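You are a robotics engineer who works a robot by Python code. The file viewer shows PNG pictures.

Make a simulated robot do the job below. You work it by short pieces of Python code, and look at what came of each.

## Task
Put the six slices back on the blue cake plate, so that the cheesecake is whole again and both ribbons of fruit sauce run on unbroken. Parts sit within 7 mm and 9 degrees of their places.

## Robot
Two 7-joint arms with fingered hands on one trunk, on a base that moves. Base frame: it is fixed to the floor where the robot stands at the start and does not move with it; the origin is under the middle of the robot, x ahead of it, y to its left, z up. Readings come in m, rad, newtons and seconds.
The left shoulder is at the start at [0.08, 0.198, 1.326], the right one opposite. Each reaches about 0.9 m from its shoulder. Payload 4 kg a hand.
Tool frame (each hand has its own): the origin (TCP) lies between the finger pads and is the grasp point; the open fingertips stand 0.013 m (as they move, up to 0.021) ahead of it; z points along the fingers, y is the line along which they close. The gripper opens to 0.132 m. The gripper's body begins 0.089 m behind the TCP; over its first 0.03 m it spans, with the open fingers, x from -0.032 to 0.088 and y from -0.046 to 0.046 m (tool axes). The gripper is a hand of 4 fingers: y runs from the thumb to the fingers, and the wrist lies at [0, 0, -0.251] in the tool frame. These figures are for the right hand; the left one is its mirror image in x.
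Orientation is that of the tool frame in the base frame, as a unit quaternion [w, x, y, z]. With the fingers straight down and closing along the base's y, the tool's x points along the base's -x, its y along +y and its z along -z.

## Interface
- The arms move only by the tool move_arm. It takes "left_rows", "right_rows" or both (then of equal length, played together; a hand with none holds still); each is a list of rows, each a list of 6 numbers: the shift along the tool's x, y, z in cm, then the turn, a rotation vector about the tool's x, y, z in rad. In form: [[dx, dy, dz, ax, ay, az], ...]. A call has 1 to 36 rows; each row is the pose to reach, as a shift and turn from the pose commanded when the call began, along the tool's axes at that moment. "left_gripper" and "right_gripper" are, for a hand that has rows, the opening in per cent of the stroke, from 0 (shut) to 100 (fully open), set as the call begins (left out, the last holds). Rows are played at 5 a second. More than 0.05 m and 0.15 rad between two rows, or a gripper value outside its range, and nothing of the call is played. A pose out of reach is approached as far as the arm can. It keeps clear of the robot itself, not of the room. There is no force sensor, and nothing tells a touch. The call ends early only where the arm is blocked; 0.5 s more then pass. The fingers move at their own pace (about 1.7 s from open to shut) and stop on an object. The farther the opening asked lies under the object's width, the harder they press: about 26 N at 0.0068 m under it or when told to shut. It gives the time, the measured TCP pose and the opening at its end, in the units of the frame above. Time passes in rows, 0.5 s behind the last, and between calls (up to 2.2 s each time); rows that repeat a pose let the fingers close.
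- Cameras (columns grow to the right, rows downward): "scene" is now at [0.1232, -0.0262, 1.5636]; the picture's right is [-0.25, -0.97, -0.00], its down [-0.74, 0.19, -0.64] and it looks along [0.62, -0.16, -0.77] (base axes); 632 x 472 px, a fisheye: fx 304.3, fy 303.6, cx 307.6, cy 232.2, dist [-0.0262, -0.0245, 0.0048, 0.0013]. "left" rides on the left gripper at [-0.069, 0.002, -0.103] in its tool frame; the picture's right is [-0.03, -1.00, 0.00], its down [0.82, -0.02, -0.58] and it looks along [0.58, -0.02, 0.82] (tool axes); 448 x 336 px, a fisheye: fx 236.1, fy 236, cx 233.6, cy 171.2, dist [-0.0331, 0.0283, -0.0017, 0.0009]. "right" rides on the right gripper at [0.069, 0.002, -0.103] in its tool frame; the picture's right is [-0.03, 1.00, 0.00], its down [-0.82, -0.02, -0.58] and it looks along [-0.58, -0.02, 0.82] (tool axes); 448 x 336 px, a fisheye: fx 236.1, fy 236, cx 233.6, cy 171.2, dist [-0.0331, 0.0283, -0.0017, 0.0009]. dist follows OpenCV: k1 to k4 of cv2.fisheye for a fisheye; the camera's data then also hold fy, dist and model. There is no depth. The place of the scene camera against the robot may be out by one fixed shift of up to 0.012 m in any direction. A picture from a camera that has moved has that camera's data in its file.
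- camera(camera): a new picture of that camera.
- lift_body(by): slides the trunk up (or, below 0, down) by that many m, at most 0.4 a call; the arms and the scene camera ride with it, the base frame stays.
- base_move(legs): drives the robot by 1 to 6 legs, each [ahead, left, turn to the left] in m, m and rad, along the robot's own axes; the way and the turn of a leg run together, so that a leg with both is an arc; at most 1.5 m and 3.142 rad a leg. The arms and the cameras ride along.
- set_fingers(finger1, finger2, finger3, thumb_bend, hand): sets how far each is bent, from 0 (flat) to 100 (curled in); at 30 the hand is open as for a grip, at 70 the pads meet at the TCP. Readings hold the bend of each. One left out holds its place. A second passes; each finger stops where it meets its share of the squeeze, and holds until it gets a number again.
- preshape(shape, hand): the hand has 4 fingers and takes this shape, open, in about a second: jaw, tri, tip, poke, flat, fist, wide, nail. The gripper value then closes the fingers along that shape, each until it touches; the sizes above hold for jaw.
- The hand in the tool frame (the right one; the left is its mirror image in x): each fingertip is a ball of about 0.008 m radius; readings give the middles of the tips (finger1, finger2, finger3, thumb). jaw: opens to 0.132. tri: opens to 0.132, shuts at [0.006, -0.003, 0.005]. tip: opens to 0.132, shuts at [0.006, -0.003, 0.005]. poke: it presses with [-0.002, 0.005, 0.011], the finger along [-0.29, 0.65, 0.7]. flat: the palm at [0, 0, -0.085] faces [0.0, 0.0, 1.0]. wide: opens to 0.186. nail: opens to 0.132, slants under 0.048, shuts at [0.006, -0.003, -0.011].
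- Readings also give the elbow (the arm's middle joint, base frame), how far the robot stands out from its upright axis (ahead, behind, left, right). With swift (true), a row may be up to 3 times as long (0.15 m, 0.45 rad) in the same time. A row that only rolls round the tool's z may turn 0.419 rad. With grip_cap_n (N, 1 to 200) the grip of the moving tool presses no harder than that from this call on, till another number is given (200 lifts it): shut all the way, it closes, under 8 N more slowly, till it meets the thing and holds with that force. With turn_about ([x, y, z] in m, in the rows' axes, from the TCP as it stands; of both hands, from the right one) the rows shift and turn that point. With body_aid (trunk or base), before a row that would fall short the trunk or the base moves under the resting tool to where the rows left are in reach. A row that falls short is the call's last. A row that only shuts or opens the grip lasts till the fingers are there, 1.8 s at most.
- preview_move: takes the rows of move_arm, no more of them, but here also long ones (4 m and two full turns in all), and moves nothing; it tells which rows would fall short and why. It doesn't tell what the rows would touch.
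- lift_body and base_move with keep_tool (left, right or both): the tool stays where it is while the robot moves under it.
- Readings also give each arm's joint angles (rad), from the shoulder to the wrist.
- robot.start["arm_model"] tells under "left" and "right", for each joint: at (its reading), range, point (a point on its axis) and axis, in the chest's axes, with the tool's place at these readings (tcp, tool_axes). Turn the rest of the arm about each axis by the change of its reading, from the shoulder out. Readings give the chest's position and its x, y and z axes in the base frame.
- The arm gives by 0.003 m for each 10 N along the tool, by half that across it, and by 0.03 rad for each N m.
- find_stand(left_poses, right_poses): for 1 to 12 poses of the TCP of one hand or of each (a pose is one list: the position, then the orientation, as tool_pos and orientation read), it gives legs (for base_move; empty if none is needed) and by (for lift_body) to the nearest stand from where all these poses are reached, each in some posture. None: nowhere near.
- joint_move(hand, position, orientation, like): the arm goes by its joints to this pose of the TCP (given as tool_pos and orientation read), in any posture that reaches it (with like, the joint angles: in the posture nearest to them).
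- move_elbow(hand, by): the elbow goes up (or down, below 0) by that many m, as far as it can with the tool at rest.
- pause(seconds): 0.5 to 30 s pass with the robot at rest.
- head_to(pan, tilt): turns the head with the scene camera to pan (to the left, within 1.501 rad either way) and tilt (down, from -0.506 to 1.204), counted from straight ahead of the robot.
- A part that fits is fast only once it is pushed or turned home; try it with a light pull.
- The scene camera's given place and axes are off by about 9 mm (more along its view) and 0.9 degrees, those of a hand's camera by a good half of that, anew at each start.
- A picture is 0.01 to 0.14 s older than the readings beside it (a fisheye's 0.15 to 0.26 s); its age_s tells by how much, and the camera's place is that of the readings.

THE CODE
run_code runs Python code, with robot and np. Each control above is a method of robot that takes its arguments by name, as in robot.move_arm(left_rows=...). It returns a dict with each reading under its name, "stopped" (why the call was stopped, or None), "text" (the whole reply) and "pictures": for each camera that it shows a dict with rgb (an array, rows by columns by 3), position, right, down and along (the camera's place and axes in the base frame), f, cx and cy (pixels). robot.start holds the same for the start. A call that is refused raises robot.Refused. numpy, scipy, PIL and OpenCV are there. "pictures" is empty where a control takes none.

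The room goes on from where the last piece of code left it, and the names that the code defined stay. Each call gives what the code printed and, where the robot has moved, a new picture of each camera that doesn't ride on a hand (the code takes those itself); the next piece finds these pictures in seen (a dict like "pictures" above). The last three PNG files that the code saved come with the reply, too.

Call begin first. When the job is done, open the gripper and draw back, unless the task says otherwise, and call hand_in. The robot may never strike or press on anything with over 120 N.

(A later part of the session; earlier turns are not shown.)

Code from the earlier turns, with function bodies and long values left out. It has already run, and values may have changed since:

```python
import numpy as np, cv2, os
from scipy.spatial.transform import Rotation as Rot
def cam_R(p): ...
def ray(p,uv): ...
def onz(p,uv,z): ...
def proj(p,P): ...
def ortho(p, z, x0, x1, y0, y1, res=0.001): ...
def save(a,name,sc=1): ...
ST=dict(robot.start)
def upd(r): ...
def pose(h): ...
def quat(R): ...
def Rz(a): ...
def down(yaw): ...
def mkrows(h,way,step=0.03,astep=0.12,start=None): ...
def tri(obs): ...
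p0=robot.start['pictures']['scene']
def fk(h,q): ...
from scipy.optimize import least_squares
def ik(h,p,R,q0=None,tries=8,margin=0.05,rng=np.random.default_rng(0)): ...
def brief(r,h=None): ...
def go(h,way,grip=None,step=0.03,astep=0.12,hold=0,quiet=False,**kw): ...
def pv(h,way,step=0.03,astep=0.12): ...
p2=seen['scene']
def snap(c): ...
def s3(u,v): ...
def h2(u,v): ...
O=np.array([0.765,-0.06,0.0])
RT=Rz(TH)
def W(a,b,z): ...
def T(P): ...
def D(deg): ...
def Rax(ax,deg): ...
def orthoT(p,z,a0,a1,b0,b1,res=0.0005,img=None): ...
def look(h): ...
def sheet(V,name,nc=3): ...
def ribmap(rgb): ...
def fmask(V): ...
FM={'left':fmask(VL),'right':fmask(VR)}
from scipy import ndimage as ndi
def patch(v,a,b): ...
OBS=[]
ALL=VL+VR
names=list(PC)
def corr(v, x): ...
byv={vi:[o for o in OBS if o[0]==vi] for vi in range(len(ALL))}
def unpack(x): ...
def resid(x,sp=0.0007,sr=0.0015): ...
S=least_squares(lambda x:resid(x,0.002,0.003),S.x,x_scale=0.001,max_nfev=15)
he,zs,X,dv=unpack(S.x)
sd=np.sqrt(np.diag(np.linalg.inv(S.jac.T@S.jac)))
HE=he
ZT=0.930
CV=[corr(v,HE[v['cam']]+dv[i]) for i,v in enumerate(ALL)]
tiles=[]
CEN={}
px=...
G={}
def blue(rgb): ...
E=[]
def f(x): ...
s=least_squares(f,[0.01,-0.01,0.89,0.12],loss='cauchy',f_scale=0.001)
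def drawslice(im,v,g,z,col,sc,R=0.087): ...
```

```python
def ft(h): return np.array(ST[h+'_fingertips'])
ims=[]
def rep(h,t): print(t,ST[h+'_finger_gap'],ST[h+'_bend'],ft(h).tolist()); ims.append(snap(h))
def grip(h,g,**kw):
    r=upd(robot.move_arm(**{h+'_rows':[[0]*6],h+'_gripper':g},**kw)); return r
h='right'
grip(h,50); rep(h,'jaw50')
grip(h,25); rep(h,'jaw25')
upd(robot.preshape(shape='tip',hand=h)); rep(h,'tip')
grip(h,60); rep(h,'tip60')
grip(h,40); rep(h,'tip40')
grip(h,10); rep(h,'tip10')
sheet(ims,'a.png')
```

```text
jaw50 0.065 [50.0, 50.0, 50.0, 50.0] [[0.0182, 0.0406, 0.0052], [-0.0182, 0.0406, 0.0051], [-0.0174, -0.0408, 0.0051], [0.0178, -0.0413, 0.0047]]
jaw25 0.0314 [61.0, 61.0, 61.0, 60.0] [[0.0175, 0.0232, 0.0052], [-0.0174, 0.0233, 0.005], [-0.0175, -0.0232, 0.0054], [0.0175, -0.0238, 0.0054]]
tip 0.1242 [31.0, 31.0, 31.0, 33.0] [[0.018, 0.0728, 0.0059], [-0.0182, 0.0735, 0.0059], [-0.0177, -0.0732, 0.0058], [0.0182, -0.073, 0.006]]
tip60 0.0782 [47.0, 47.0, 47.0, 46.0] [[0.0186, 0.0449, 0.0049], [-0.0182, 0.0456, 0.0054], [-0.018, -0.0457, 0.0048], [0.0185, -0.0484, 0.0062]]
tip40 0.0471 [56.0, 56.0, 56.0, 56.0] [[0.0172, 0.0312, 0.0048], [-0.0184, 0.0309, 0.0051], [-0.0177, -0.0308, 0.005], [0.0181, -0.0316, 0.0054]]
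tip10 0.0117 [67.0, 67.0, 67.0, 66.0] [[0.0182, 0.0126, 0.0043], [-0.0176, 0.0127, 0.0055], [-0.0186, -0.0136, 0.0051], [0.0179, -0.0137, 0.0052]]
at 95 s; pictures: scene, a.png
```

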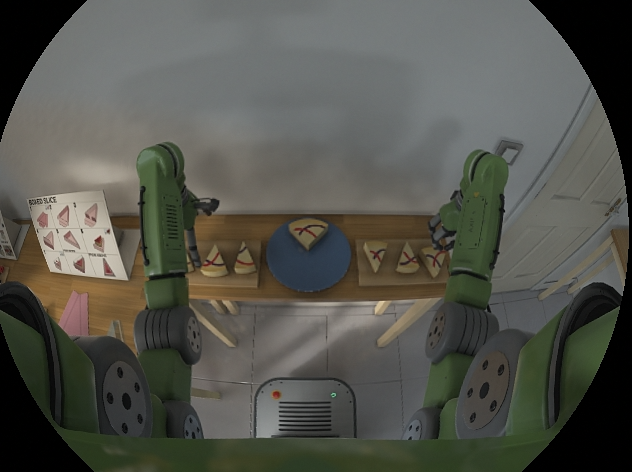

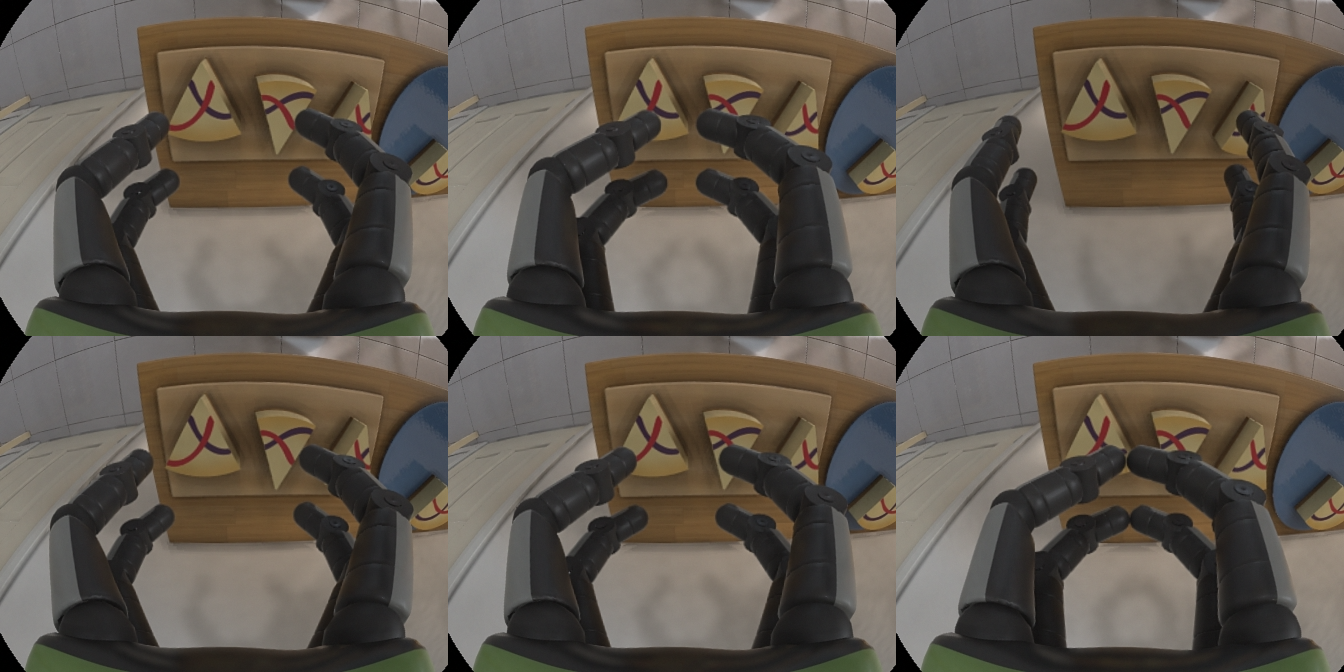

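```python
ims=[]
upd(robot.preshape(shape='jaw',hand=h))
for v in (20,10,0,75,88,100):
    upd(robot.set_fingers(finger1=50,thumb_bend=50,finger2=v,finger3=v,hand=h)); rep(h,f'f23={v}')
sheet(ims,'a.png')
ims=[]
for sname in('wide','poke','tri','nail'):
    upd(robot.preshape(shape=sname,hand=h)); rep(h,sname)
    if sname in('tri','nail'): grip(h,30); rep(h,sname+'30')
sheet(ims,'b.png')
upd(robot.preshape(shape='jaw',hand=h))
```

```text
f23=20 0.0916 [43.0, 20.0, 20.0, 34.0] [[0.018, 0.0523, 0.0087], [-0.0177, 0.0839, -0.0003], [-0.0176, -0.0837, -0.0001], [0.0181, -0.0547, 0.0079]]
f23=10 0.0627 [50.0, 10.0, 10.0, 44.0] [[0.0173, 0.042, 0.0062], [-0.0174, 0.0939, -0.0052], [-0.0183, -0.0941, -0.0052], [0.0178, -0.0366, 0.0029]]
f23=0 0.0633 [50.0, 1.0, 1.0, 42.0] [[0.0173, 0.042, 0.0062], [-0.0189, 0.1026, -0.0136], [-0.018, -0.1031, -0.0128], [0.018, -0.0374, 0.003]]
f23=75 0.0649 [50.0, 42.0, 42.0, 50.0] [[0.0173, 0.042, 0.0062], [-0.0187, 0.0523, 0.0099], [-0.0183, -0.052, 0.0098], [0.0179, -0.0375, 0.0049]]
f23=88 0.0678 [50.0, 72.0, 72.0, 50.0] [[0.0173, 0.042, 0.0062], [-0.0178, 0.0059, 0.0036], [-0.0172, -0.0062, 0.003], [0.0176, -0.0413, 0.0049]]
f23=100 0.0678 [50.0, 72.0, 72.0, 50.0] [[0.0173, 0.042, 0.0062], [-0.0183, 0.0052, 0.0026], [-0.0179, -0.0049, 0.0022], [0.0176, -0.0413, 0.0049]]
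wide 0.1524 [2.0, 5.0, 5.0, 33.0] [[0.0176, 0.1021, -0.012], [-0.0186, 0.0984, -0.0098], [-0.0182, -0.0993, -0.0099], [0.018, -0.0939, -0.0084]]
poke 0.0001 [80.0, 80.0, 80.0, 30.0] [[0.018, 0.0097, -0.0306], [-0.0183, 0.01, -0.0306], [-0.0186, -0.0099, -0.0308], [0.001, 0.0008, 0.0057]]
tri 0.1246 [32.0, 33.0, 33.0, 32.0] [[0.0187, 0.0697, 0.0061], [-0.0175, 0.0696, 0.0063], [-0.0178, -0.0701, 0.006], [0.0162, -0.0719, 0.0057]]
tri30 0.0391 [59.0, 59.0, 59.0, 58.0] [[0.018, 0.0256, 0.0049], [-0.0177, 0.0268, 0.0052], [-0.0173, -0.027, 0.0055], [0.0185, -0.0275, 0.0054]]
nail 0.1243 [30.0, 30.0, 30.0, 33.0] [[0.0188, 0.0732, 0.0064], [-0.0179, 0.0734, 0.0048], [-0.0186, -0.0735, 0.005], [0.0177, -0.0727, 0.0046]]
nail30 0.0399 [62.0, 62.0, 62.0, 47.0] [[0.0181, 0.0283, -0.0115], [-0.0176, 0.0282, -0.011], [-0.0183, -0.0285, -0.0107], [0.0174, -0.0275, -0.011]]
at 113 s; pictures: scene, a.png, b.png
```

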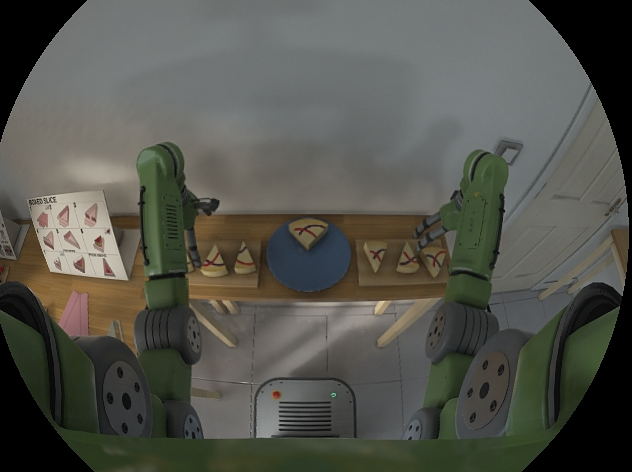

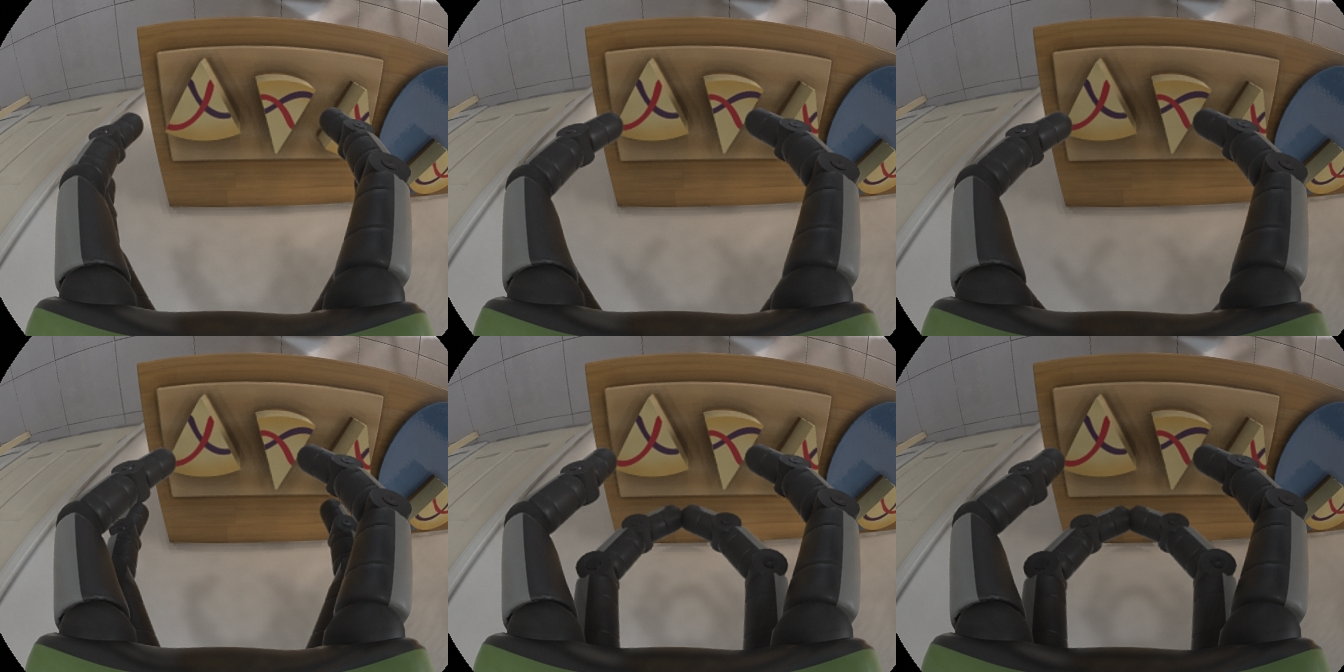

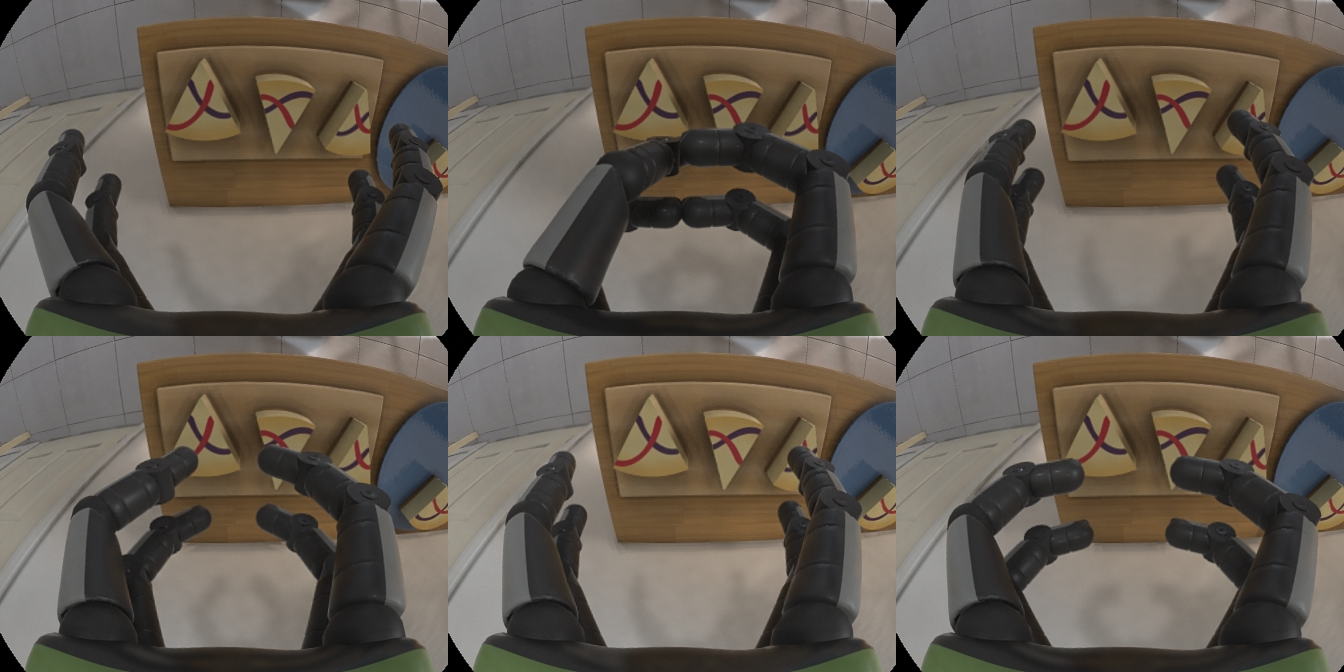

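```python
p4=seen['scene']
print('switch',T(tri([(p0,np.array([442,104.5])),(p2,np.array([435,132])),(p4,np.array([508,150]))])[0]),tri([(p0,np.array([442,104.5])),(p2,np.array([435,132])),(p4,np.array([508,150]))])[1])
for z in(0.88,0.885,0.89):
    print(z,T(onz(CV[17],[[150,184],[300,184]],z)).round(3).tolist(),T(onz(CV[19],[[150,586-336],[330,584-336]],z)).round(3).tolist(),T(onz(CV[16],[[110,110],[200,280]],z)).round(3).tolist())
save(np.hstack([orthoT(CV[i],0.885,0.05,0.25,-0.1,0.1) for i in(16,17,18,7)]),'a.png')
def toolray(h,uv,x):
    v=corr(ALL[12] if h=='right' else ALL[1],HE[h]); p,R=v['tool']
    nom=np.array([0.069*(1 if h=='right' else -1),0.002,-0.103])+HE[h][:3]
    d=ray(v,uv)@R; return nom+d*((x-nom[0])/d[:,0])[:,None]
grip('right',45); v=snap('right'); print(ft('right'))
sc=4; im=np.clip(cv2.resize(v['rgb'],None,fx=sc,fy=sc,interpolation=cv2.INTER_CUBIC)*1.6,0,255).astype(np.uint8)
w=corr(v,HE['right']); p,R=v['tool']
for xx,col in((0.018,(0,255,0)),(-0.018,(0,255,255))):
  for y in np.arange(-0.08,0.081,0.01):
    for z in np.arange(-0.06,0.021,0.01):
        u=(proj(w,p+R@[xx,y,z])[0]+.5)*sc; 
        if xx>0: cv2.circle(im,tuple(u.astype(int)),3 if (abs(y)>1e-6 and abs(z)>1e-6) else 5,col,-1)
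for t in ft('right'):
    u=(proj(w,p+R@t)[0]+.5)*sc; cv2.circle(im,tuple(u.astype(int)),6,(255,0,0),-1)
save(im[300:1300,100:1750],'b.png')
```

```text
switch [ 0.16448075 -0.55966627  1.19841991] [[0.3, -0.7], [0.5, -0.1], [-1.1, 0.7]]
0.88 [[0.15, -0.155, 0.88], [0.155, 0.075, 0.88]] [[0.157, -0.177, 0.88], [0.161, 0.123, 0.88]] [[0.152, -0.088, 0.88], [0.153, 0.335, 0.88]]
0.885 [[0.146, -0.152, 0.885], [0.151, 0.073, 0.885]] [[0.153, -0.174, 0.885], [0.157, 0.121, 0.885]] [[0.149, -0.089, 0.885], [0.149, 0.326, 0.885]]
0.89 [[0.142, -0.149, 0.89], [0.147, 0.072, 0.89]] [[0.148, -0.171, 0.89], [0.153, 0.118, 0.89]] [[0.146, -0.09, 0.89], [0.146, 0.317, 0.89]]
[[ 0.018   0.0374  0.0051]
 [-0.0178  0.0367  0.0046]
 [-0.0179 -0.037   0.0042]
 [ 0.0175 -0.0384  0.0048]]
at 115 s; pictures: scene, a.png, b.png
```

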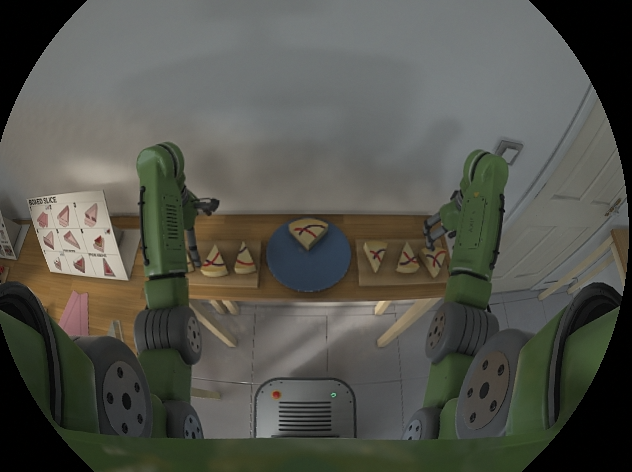

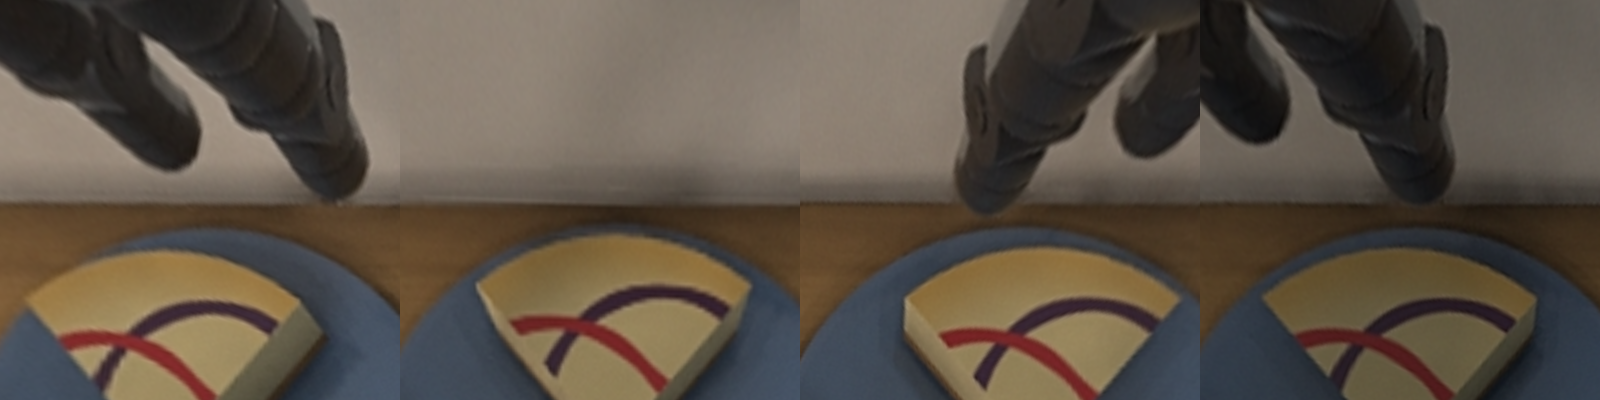

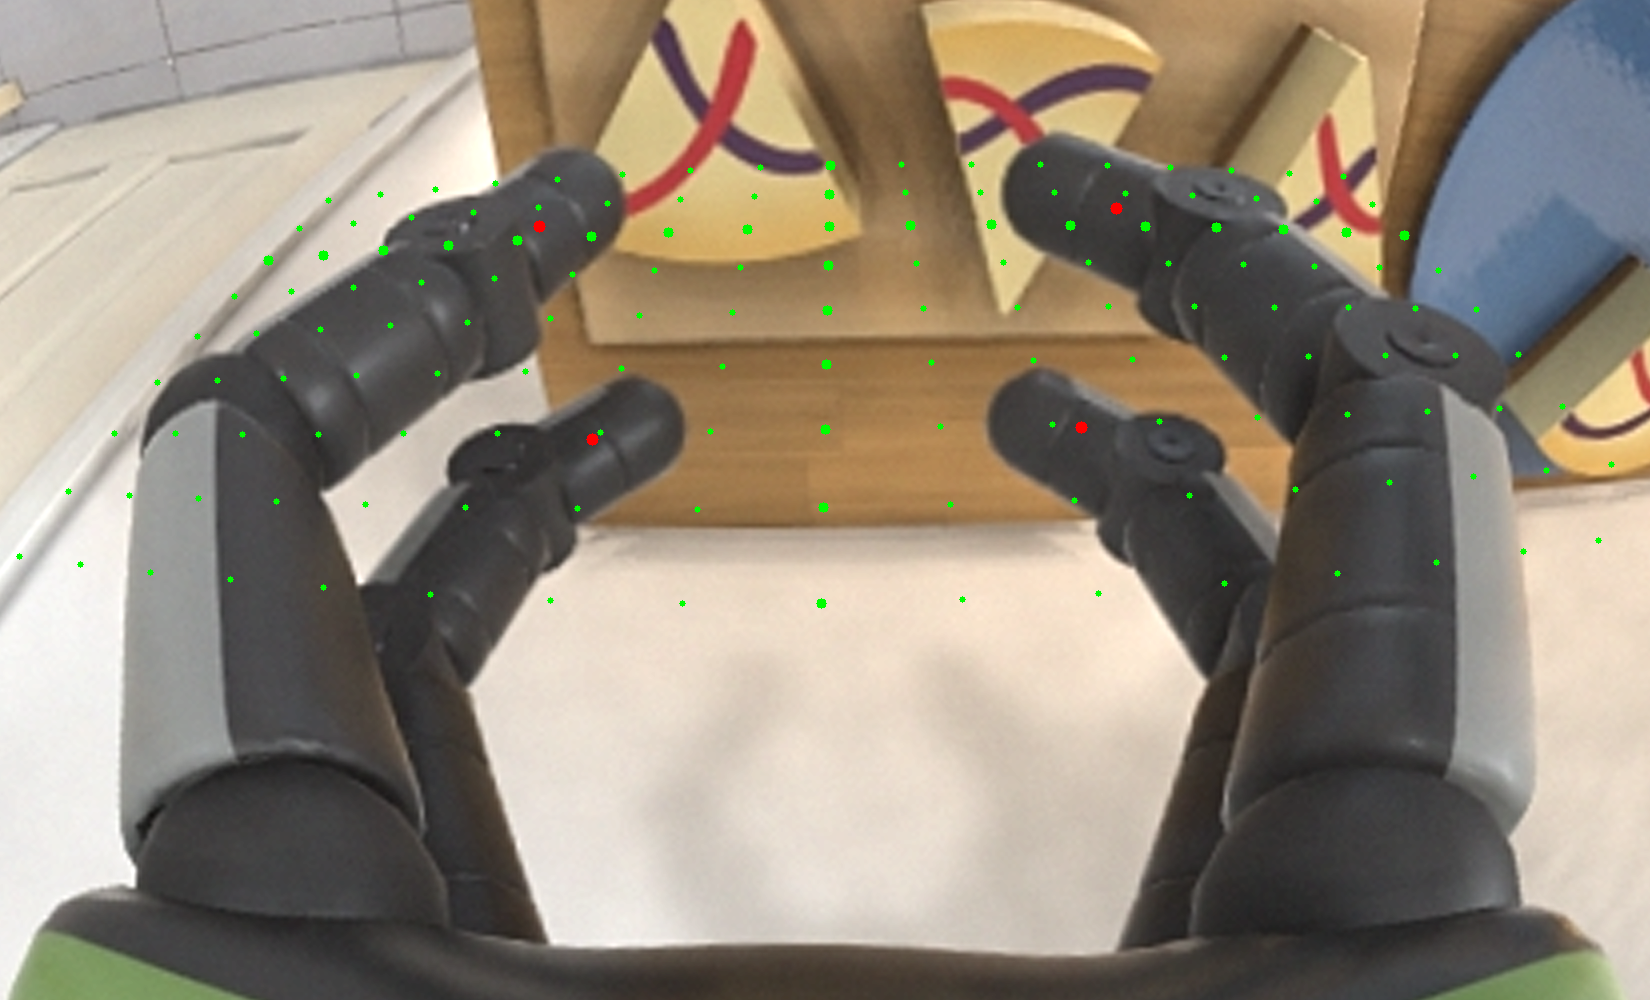

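```python
def fingerplot(h,name):
    v=look(h); print(ST[h+'_finger_gap'],ft(h).tolist())
    sc=4; im=np.clip(cv2.resize(v['rgb'],None,fx=sc,fy=sc,interpolation=cv2.INTER_CUBIC)*1.6,0,255).astype(np.uint8)
    w=corr(v,HE[h]); p,R=v['tool']
    for t in ft(h):
        c=p+R@t; d=c-w['position']; d/=np.linalg.norm(d); e1=np.cross(d,[1,0,0]); e1/=np.linalg.norm(e1); e2=np.cross(d,e1)
        an=np.linspace(0,6.283,30); uv=(proj(w,c+0.008*(np.cos(an)[:,None]*e1+np.sin(an)[:,None]*e2))+.5)*sc
        cv2.polylines(im,[uv.astype(np.int32)],True,(255,0,0),1,cv2.LINE_AA)
    save(im[350:950,250:1650],name)
upd(robot.pause(seconds=1.5)); fingerplot('right','a.png')
grip('right',0,grip_cap_n=8); upd(robot.pause(seconds=1.5)); fingerplot('right','b.png')
grip('right',100); upd(robot.pause(seconds=1.5)); fingerplot('right','c.png')
```

```text
0.0596 [[0.0178, 0.0372, 0.0049], [-0.0179, 0.038, 0.0052], [-0.0176, -0.0385, 0.004], [0.0175, -0.0384, 0.0048]]
0.0 [[0.0181, 0.0068, 0.0054], [-0.0183, 0.005, 0.0044], [-0.0177, -0.0057, 0.0038], [0.0169, -0.0045, 0.005]]
0.1315 [[0.0178, 0.0726, 0.0069], [-0.0179, 0.0736, 0.005], [-0.0182, -0.0725, 0.0056], [0.0175, -0.0741, 0.0052]]
at 125 s; pictures: scene, a.png, b.png, c.png
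```

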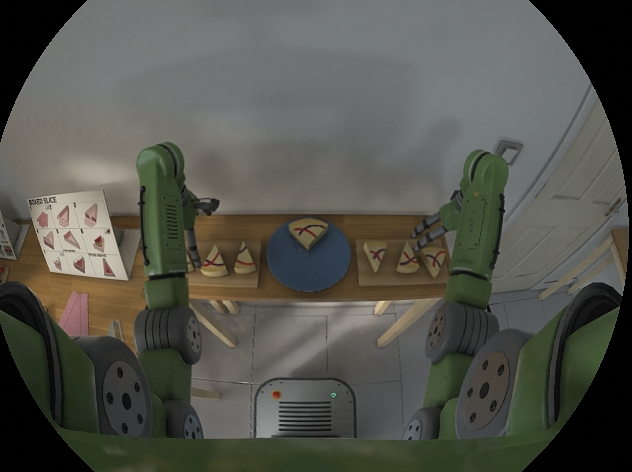

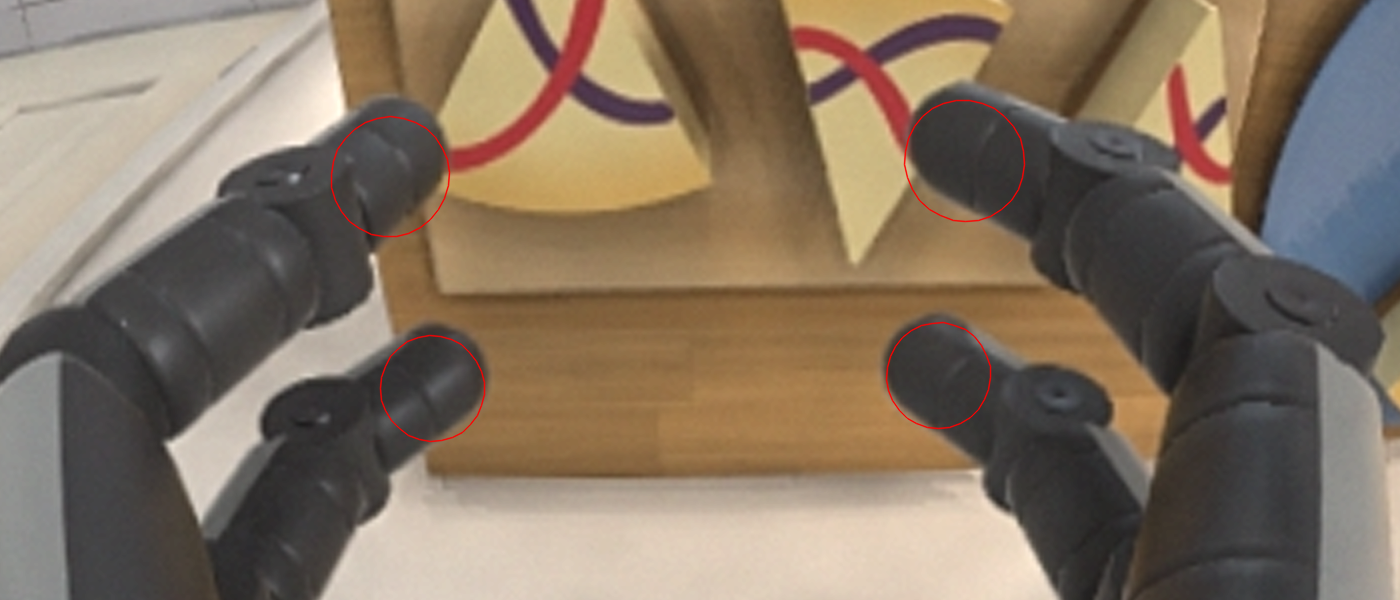

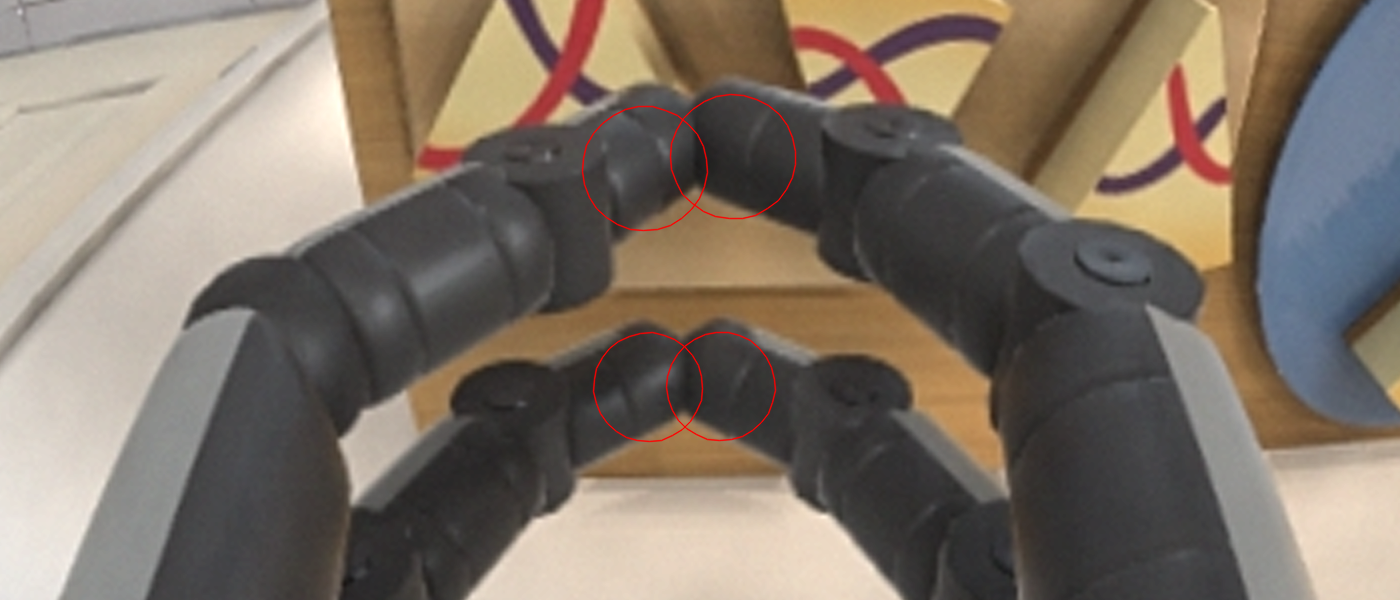

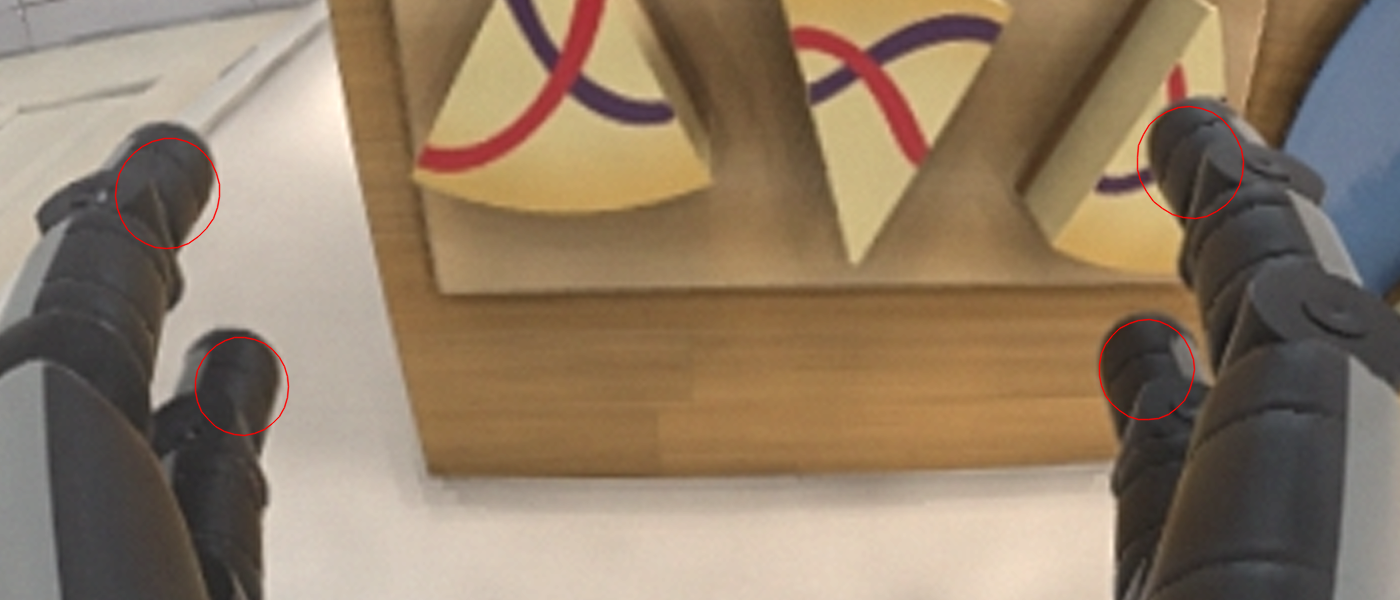

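```python
# mount of each hand camera in its tool frame
MOUNT={}
for hh in('left','right'):
    vs=[c for c in CV if c['cam']==hh]
    t=np.mean([(c['position']-c['tool'][0])@c['tool'][1] for c in vs],0)
    Rm=Rot.from_matrix([c['tool'][1].T@cam_R(c) for c in vs]).mean().as_matrix(); MOUNT[hh]=(t,Rm); print(hh,t.round(4))
def tcam(v):
    p,R=v['tool']; t,Rm=MOUNT[v['cam']]; w=dict(v); w['position']=p+R@t; w['right'],w['down'],w['along']=(R@Rm).T; return w
def see(h,wait=0.6):
    upd(robot.pause(seconds=wait)); return tcam(snap(h))
def U(deg): return np.array([np.cos(np.radians(deg)),np.sin(np.radians(deg))])
RC=0.0878; e=0.0017; SL={}
for k,g in G.items():
    hh=np.radians(g['w']/2); w=2*np.degrees(np.arctan2(0.0863*np.sin(hh),0.0863*np.cos(hh)+e))
    SL[k]=dict(A=g['tip']-e*U(g['dir']),dir=g['dir'],w=w)
tot=sum(s['w'] for s in SL.values()); print('sum',tot)
order=['P','L3','R3','R1','L1','R2','L2']; TG={}; an=SL['P']['dir']-SL['P']['w']/2*360/tot
for k in order:
    w=SL[k]['w']*360/tot; TG[k]=(an+w/2)%360; an+=w
print({k:round(v,1) for k,v in TG.items()})
def feat(rgb):
    f=cv2.GaussianBlur(rgb.astype(np.float32),(0,0),0.7)+4
    red=np.clip((f[...,0]/f[...,1]-1.35)/0.9,0,1); pur=np.clip((f[...,2]/f[...,1]-0.85)/0.35,0,1)*np.clip((f[...,0]/f[...,1]-1.0)/0.15,0,1)*(1-red)
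    return np.dstack([red,pur]).astype(np.float32)
def slicepts(k,inset=0.0012):
    s,t=np.meshgrid(np.arange(0,0.09,0.0007),np.arange(-0.06,0.06,0.0007)); s=s.ravel(); t=t.ravel(); hh=np.radians(SL[k]['w']/2)
    m=(np.hypot(s,t)<RC-0.003)&(s*np.sin(hh)-abs(t)*np.cos(hh)>inset)&(s>0.008); return np.c_[s[m],t[m]]
def place(st,A,d,z):
    u=U(d); q=A+st[:,:1]*u+st[:,1:]*np.array([-u[1],u[0]]); return O+np.c_[q,np.broadcast_to(z,len(q))]@RT.T
def samp(img,uv): return np.stack([ndi.map_coordinates(img[...,c],[uv[:,1],uv[:,0]],order=1,mode='nearest') for c in range(img.shape[2])],1)
TP={}
for k in names:
    st=slicepts(k); vs=sorted(set(o[0] for o in OBS if o[1]==k)); P=place(st,SL[k]['A'],SL[k]['dir'],ZT)
    TP[k]=(st,np.median([samp(feat(CV[i]['rgb']),proj(CV[i],P)) for i in vs],0),np.median([samp(CV[i]['rgb'].astype(np.float32),proj(CV[i],P)) for i in vs],0))
def occl(v):
    r=v['rgb'].astype(np.float32); r=cv2.GaussianBlur(r,(0,0),0.8)
    m=((r.max(2)-r.min(2)<13)&(r.max(2)<120)).astype(np.uint8); m=cv2.morphologyEx(m,cv2.MORPH_OPEN,np.ones((5,5),np.uint8))
    return cv2.dilate(m,np.ones((5,5),np.uint8)).astype(np.float32)[...,None]
def locate(k,v,A,d,z=None,freez=False,search=0.012):
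    z=ZT if z is None else z; st,tp,_=TP[k]; F=feat(v['rgb']); oc=occl(v); s0=0.055
    def ev(x,sub=slice(None)):
        c=x[:2]; return proj(v,place(st[sub],c-s0*U(x[2]),x[2],x[3] if len(x)>3 else z))
    def wts(uv): return (samp(oc,uv)[:,0]<0.1)&(uv[:,0]>1)&(uv[:,0]<446)&(uv[:,1]>1)&(uv[:,1]<334)
    c0=np.array(A)+s0*U(d); best=None; sub=slice(None,None,5)
    for da in np.arange(-search,search+1e-6,0.002):
        for db in np.arange(-search,search+1e-6,0.002):
            for dd in(-8,-4,0,4,8):
                x=np.r_[c0+[da,db],d+dd]; uv=ev(x,sub); f=samp(F,uv); w=wts(uv)[:,None]; sc=(w*(2*f*tp[sub]-f*f)).sum()
                if best is None or sc>best[0]: best=(sc,x)
    x=best[1]
    if freez: x=np.r_[x,z]
    for it in range(2):
        w=wts(ev(x))[:,None]
        s=least_squares(lambda x:(w*(samp(F,ev(x))-tp)).ravel(),x,x_scale=[0.001,0.001,1,0.001][:len(x)],diff_step=None); x=s.x
    f=samp(F,ev(x))*w; q=(f*tp).sum()/np.sqrt((f*f).sum()*((tp*w)**2).sum()+1e-9)
    return dict(A=x[:2]-s0*U(x[2]),dir=x[2]%360,z=x[3] if freez else z,q=q,vis=(tp*w).sum()/tp.sum())
def show(v,ps,name,sc=3,gain=1.3):
    im=np.clip(cv2.resize(v['rgb'],None,fx=sc,fy=sc,interpolation=cv2.INTER_CUBIC)*gain,0,255).astype(np.uint8)
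    for k,g in ps.items(): drawslice(im,v,dict(tip=g['A'],dir=g['dir'],w=SL[k]['w']),g.get('z',ZT),(0,255,0),sc,RC)
    save(im,name)
def fmt(g): return {k:(np.round(x,4).tolist()) for k,x in g.items()}
def HR(h,phi): return D(phi if h=='left' else phi-180)
def camdir(h):
    R=pose(h)[1]; x=RT.T@R[:,0]*(1 if h=='right' else -1); a=np.degrees(np.arctan2(x[1],x[0])); return a
def ycontact(k,s): hh=np.radians(SL[k]['w']/2); return s*np.tan(hh)+0.008/np.cos(hh)
SG=0.061
def pct(gap): return float(np.clip(100*gap/0.132,0,100))
k='L3'; h='left'; g=SL[k]; c=g['A']+(SG+0.018)*U(g['dir'])
gap=2*(ycontact(k,SG)-0.008); print('gap',gap)
go(h,[(W(*c,1.02),HR(h,g['dir'])),(W(*c,0.975),None)],grip=pct(gap+0.010))
v=see(h,1.0); m=locate(k,v,g['A'],g['dir']); print(fmt(m),fmt(g)); show(v,{k:m,'L2':SL['L2']},'a.png')
```

```text
left [-0.0644  0.0033 -0.1018]
right [ 0.0676  0.0027 -0.1059]
sum 359.5563999429431
{'P': np.float64(0.3), 'L3': np.float64(60.1), 'R3': np.float64(107.7), 'R1': np.float64(157.7), 'L1': np.float64(205.0), 'R2': np.float64(250.6), 'L2': np.float64(295.4)}
gap 0.04411747710427985
   left joints allow a turn about the tool's z of: [4.014, -2.443]
left [0.7432 0.1131 0.974 ] yaw 177.7 z [-0.002  0.002 -1.   ] gap 0.0533 q [-0.091, -0.398, 1.215, 0.997, 2.311, 2.281, 0.976]
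{'A': [0.0031, 0.201], 'dir': 221.2847, 'z': 0.93, 'q': 0.27799999713897705, 'vis': 0.9995999932289124} {'A': [0.0243, 0.176], 'dir': 188.1936, 'w': 38.9532}
at 129 s; pictures: scene, a.png
```

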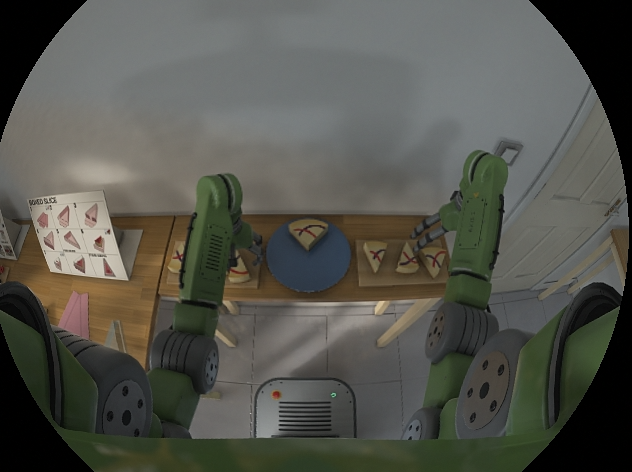

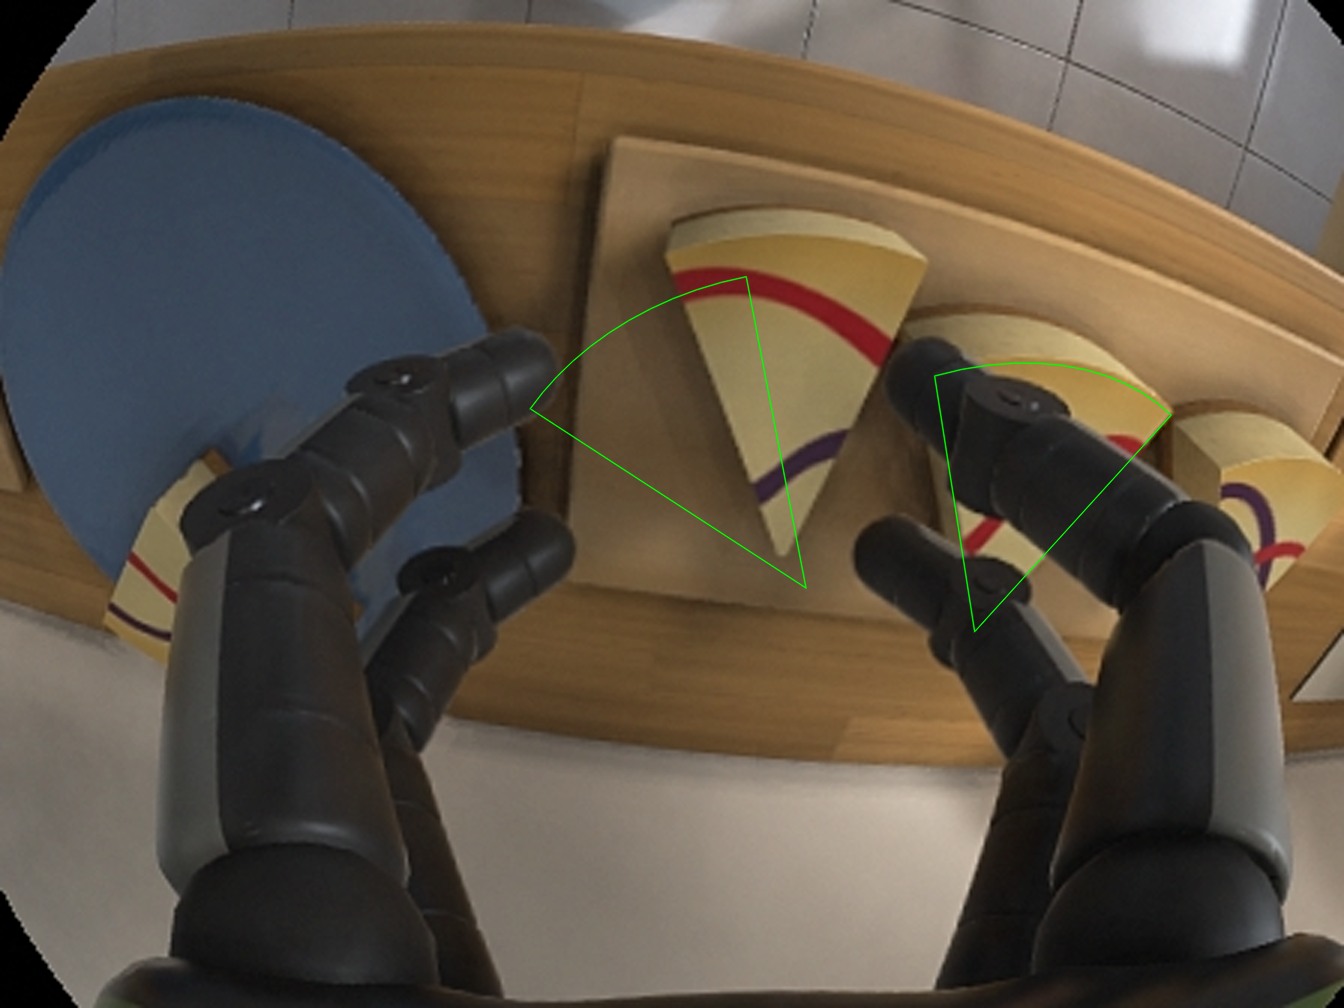

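```python
v2=snap('left'); print(v2['position'],tcam(v2)['position'],v2['along'],tcam(v2)['along'],v2['age_s'],ST['robot x, y, heading'],ST['chest position'])
show(v,SL,'a.png',2); show(corr(v2,HE['left']),SL,'b.png',2)
print(fmt(locate('L3',v,SL['L3']['A'],SL['L3']['dir'],search=0.024)))
```

```text
[0.6746 0.1142 1.0805] [0.67827985 0.11213275 1.07628073] [ 0.5764 -0.006  -0.8172] [ 0.5708629  -0.016711   -0.82087532] 0.184 [0.2581, 0.0411, -0.185] [0.2579, 0.0381, 1.4332]
{'A': [-0.0041, 0.1921], 'dir': 190.5046, 'z': 0.93, 'q': 0.9922000169754028, 'vis': 0.8841000199317932}
at 129 s; pictures: a.png, b.png
```

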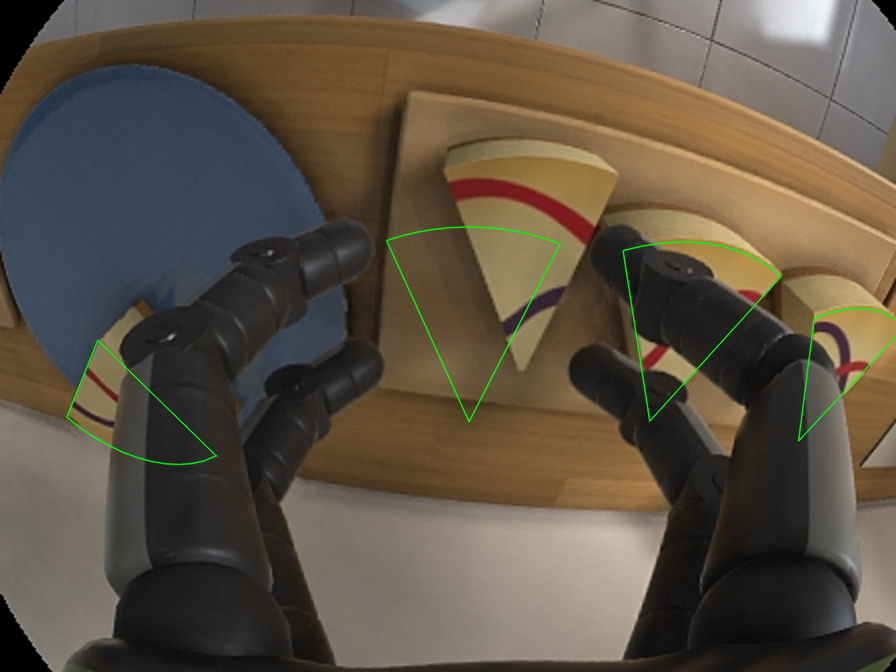

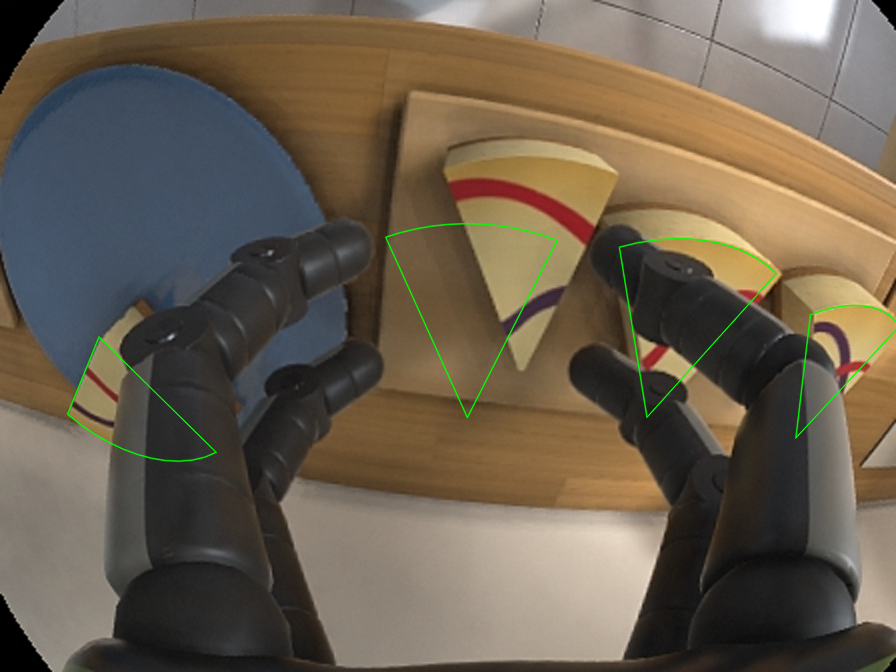

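```python
print(fmt(locate('L3',v,np.array([-0.0041,0.1921]),190.5,freez=True,search=0.004)))
pA=seen['scene']
p,R=pose('left'); go('left',[(p+[0,0,0.06],None)],step=0.015)
v=see('left',1.0); show(v,SL,'a.png',2)
pB=snap('scene')
save(np.hstack([x['rgb'][215:305,185:305] for x in(p4,pA,pB)]),'b.png',5)
```

```text
{'A': [-0.0044, 0.1915], 'dir': 190.1523, 'z': 0.9312, 'q': 0.9919000267982483, 'vis': 0.8899000287055969}
   left joints allow a turn about the tool's z of: [3.84, -2.443]
left [0.7432 0.1146 1.0342] yaw 177.7 z [ 0.     0.002 -1.   ] gap 0.0533 q [-0.089, -0.443, 1.407, 0.956, 2.171, 2.48, 0.834]
at 132 s; pictures: scene, a.png, b.png
```

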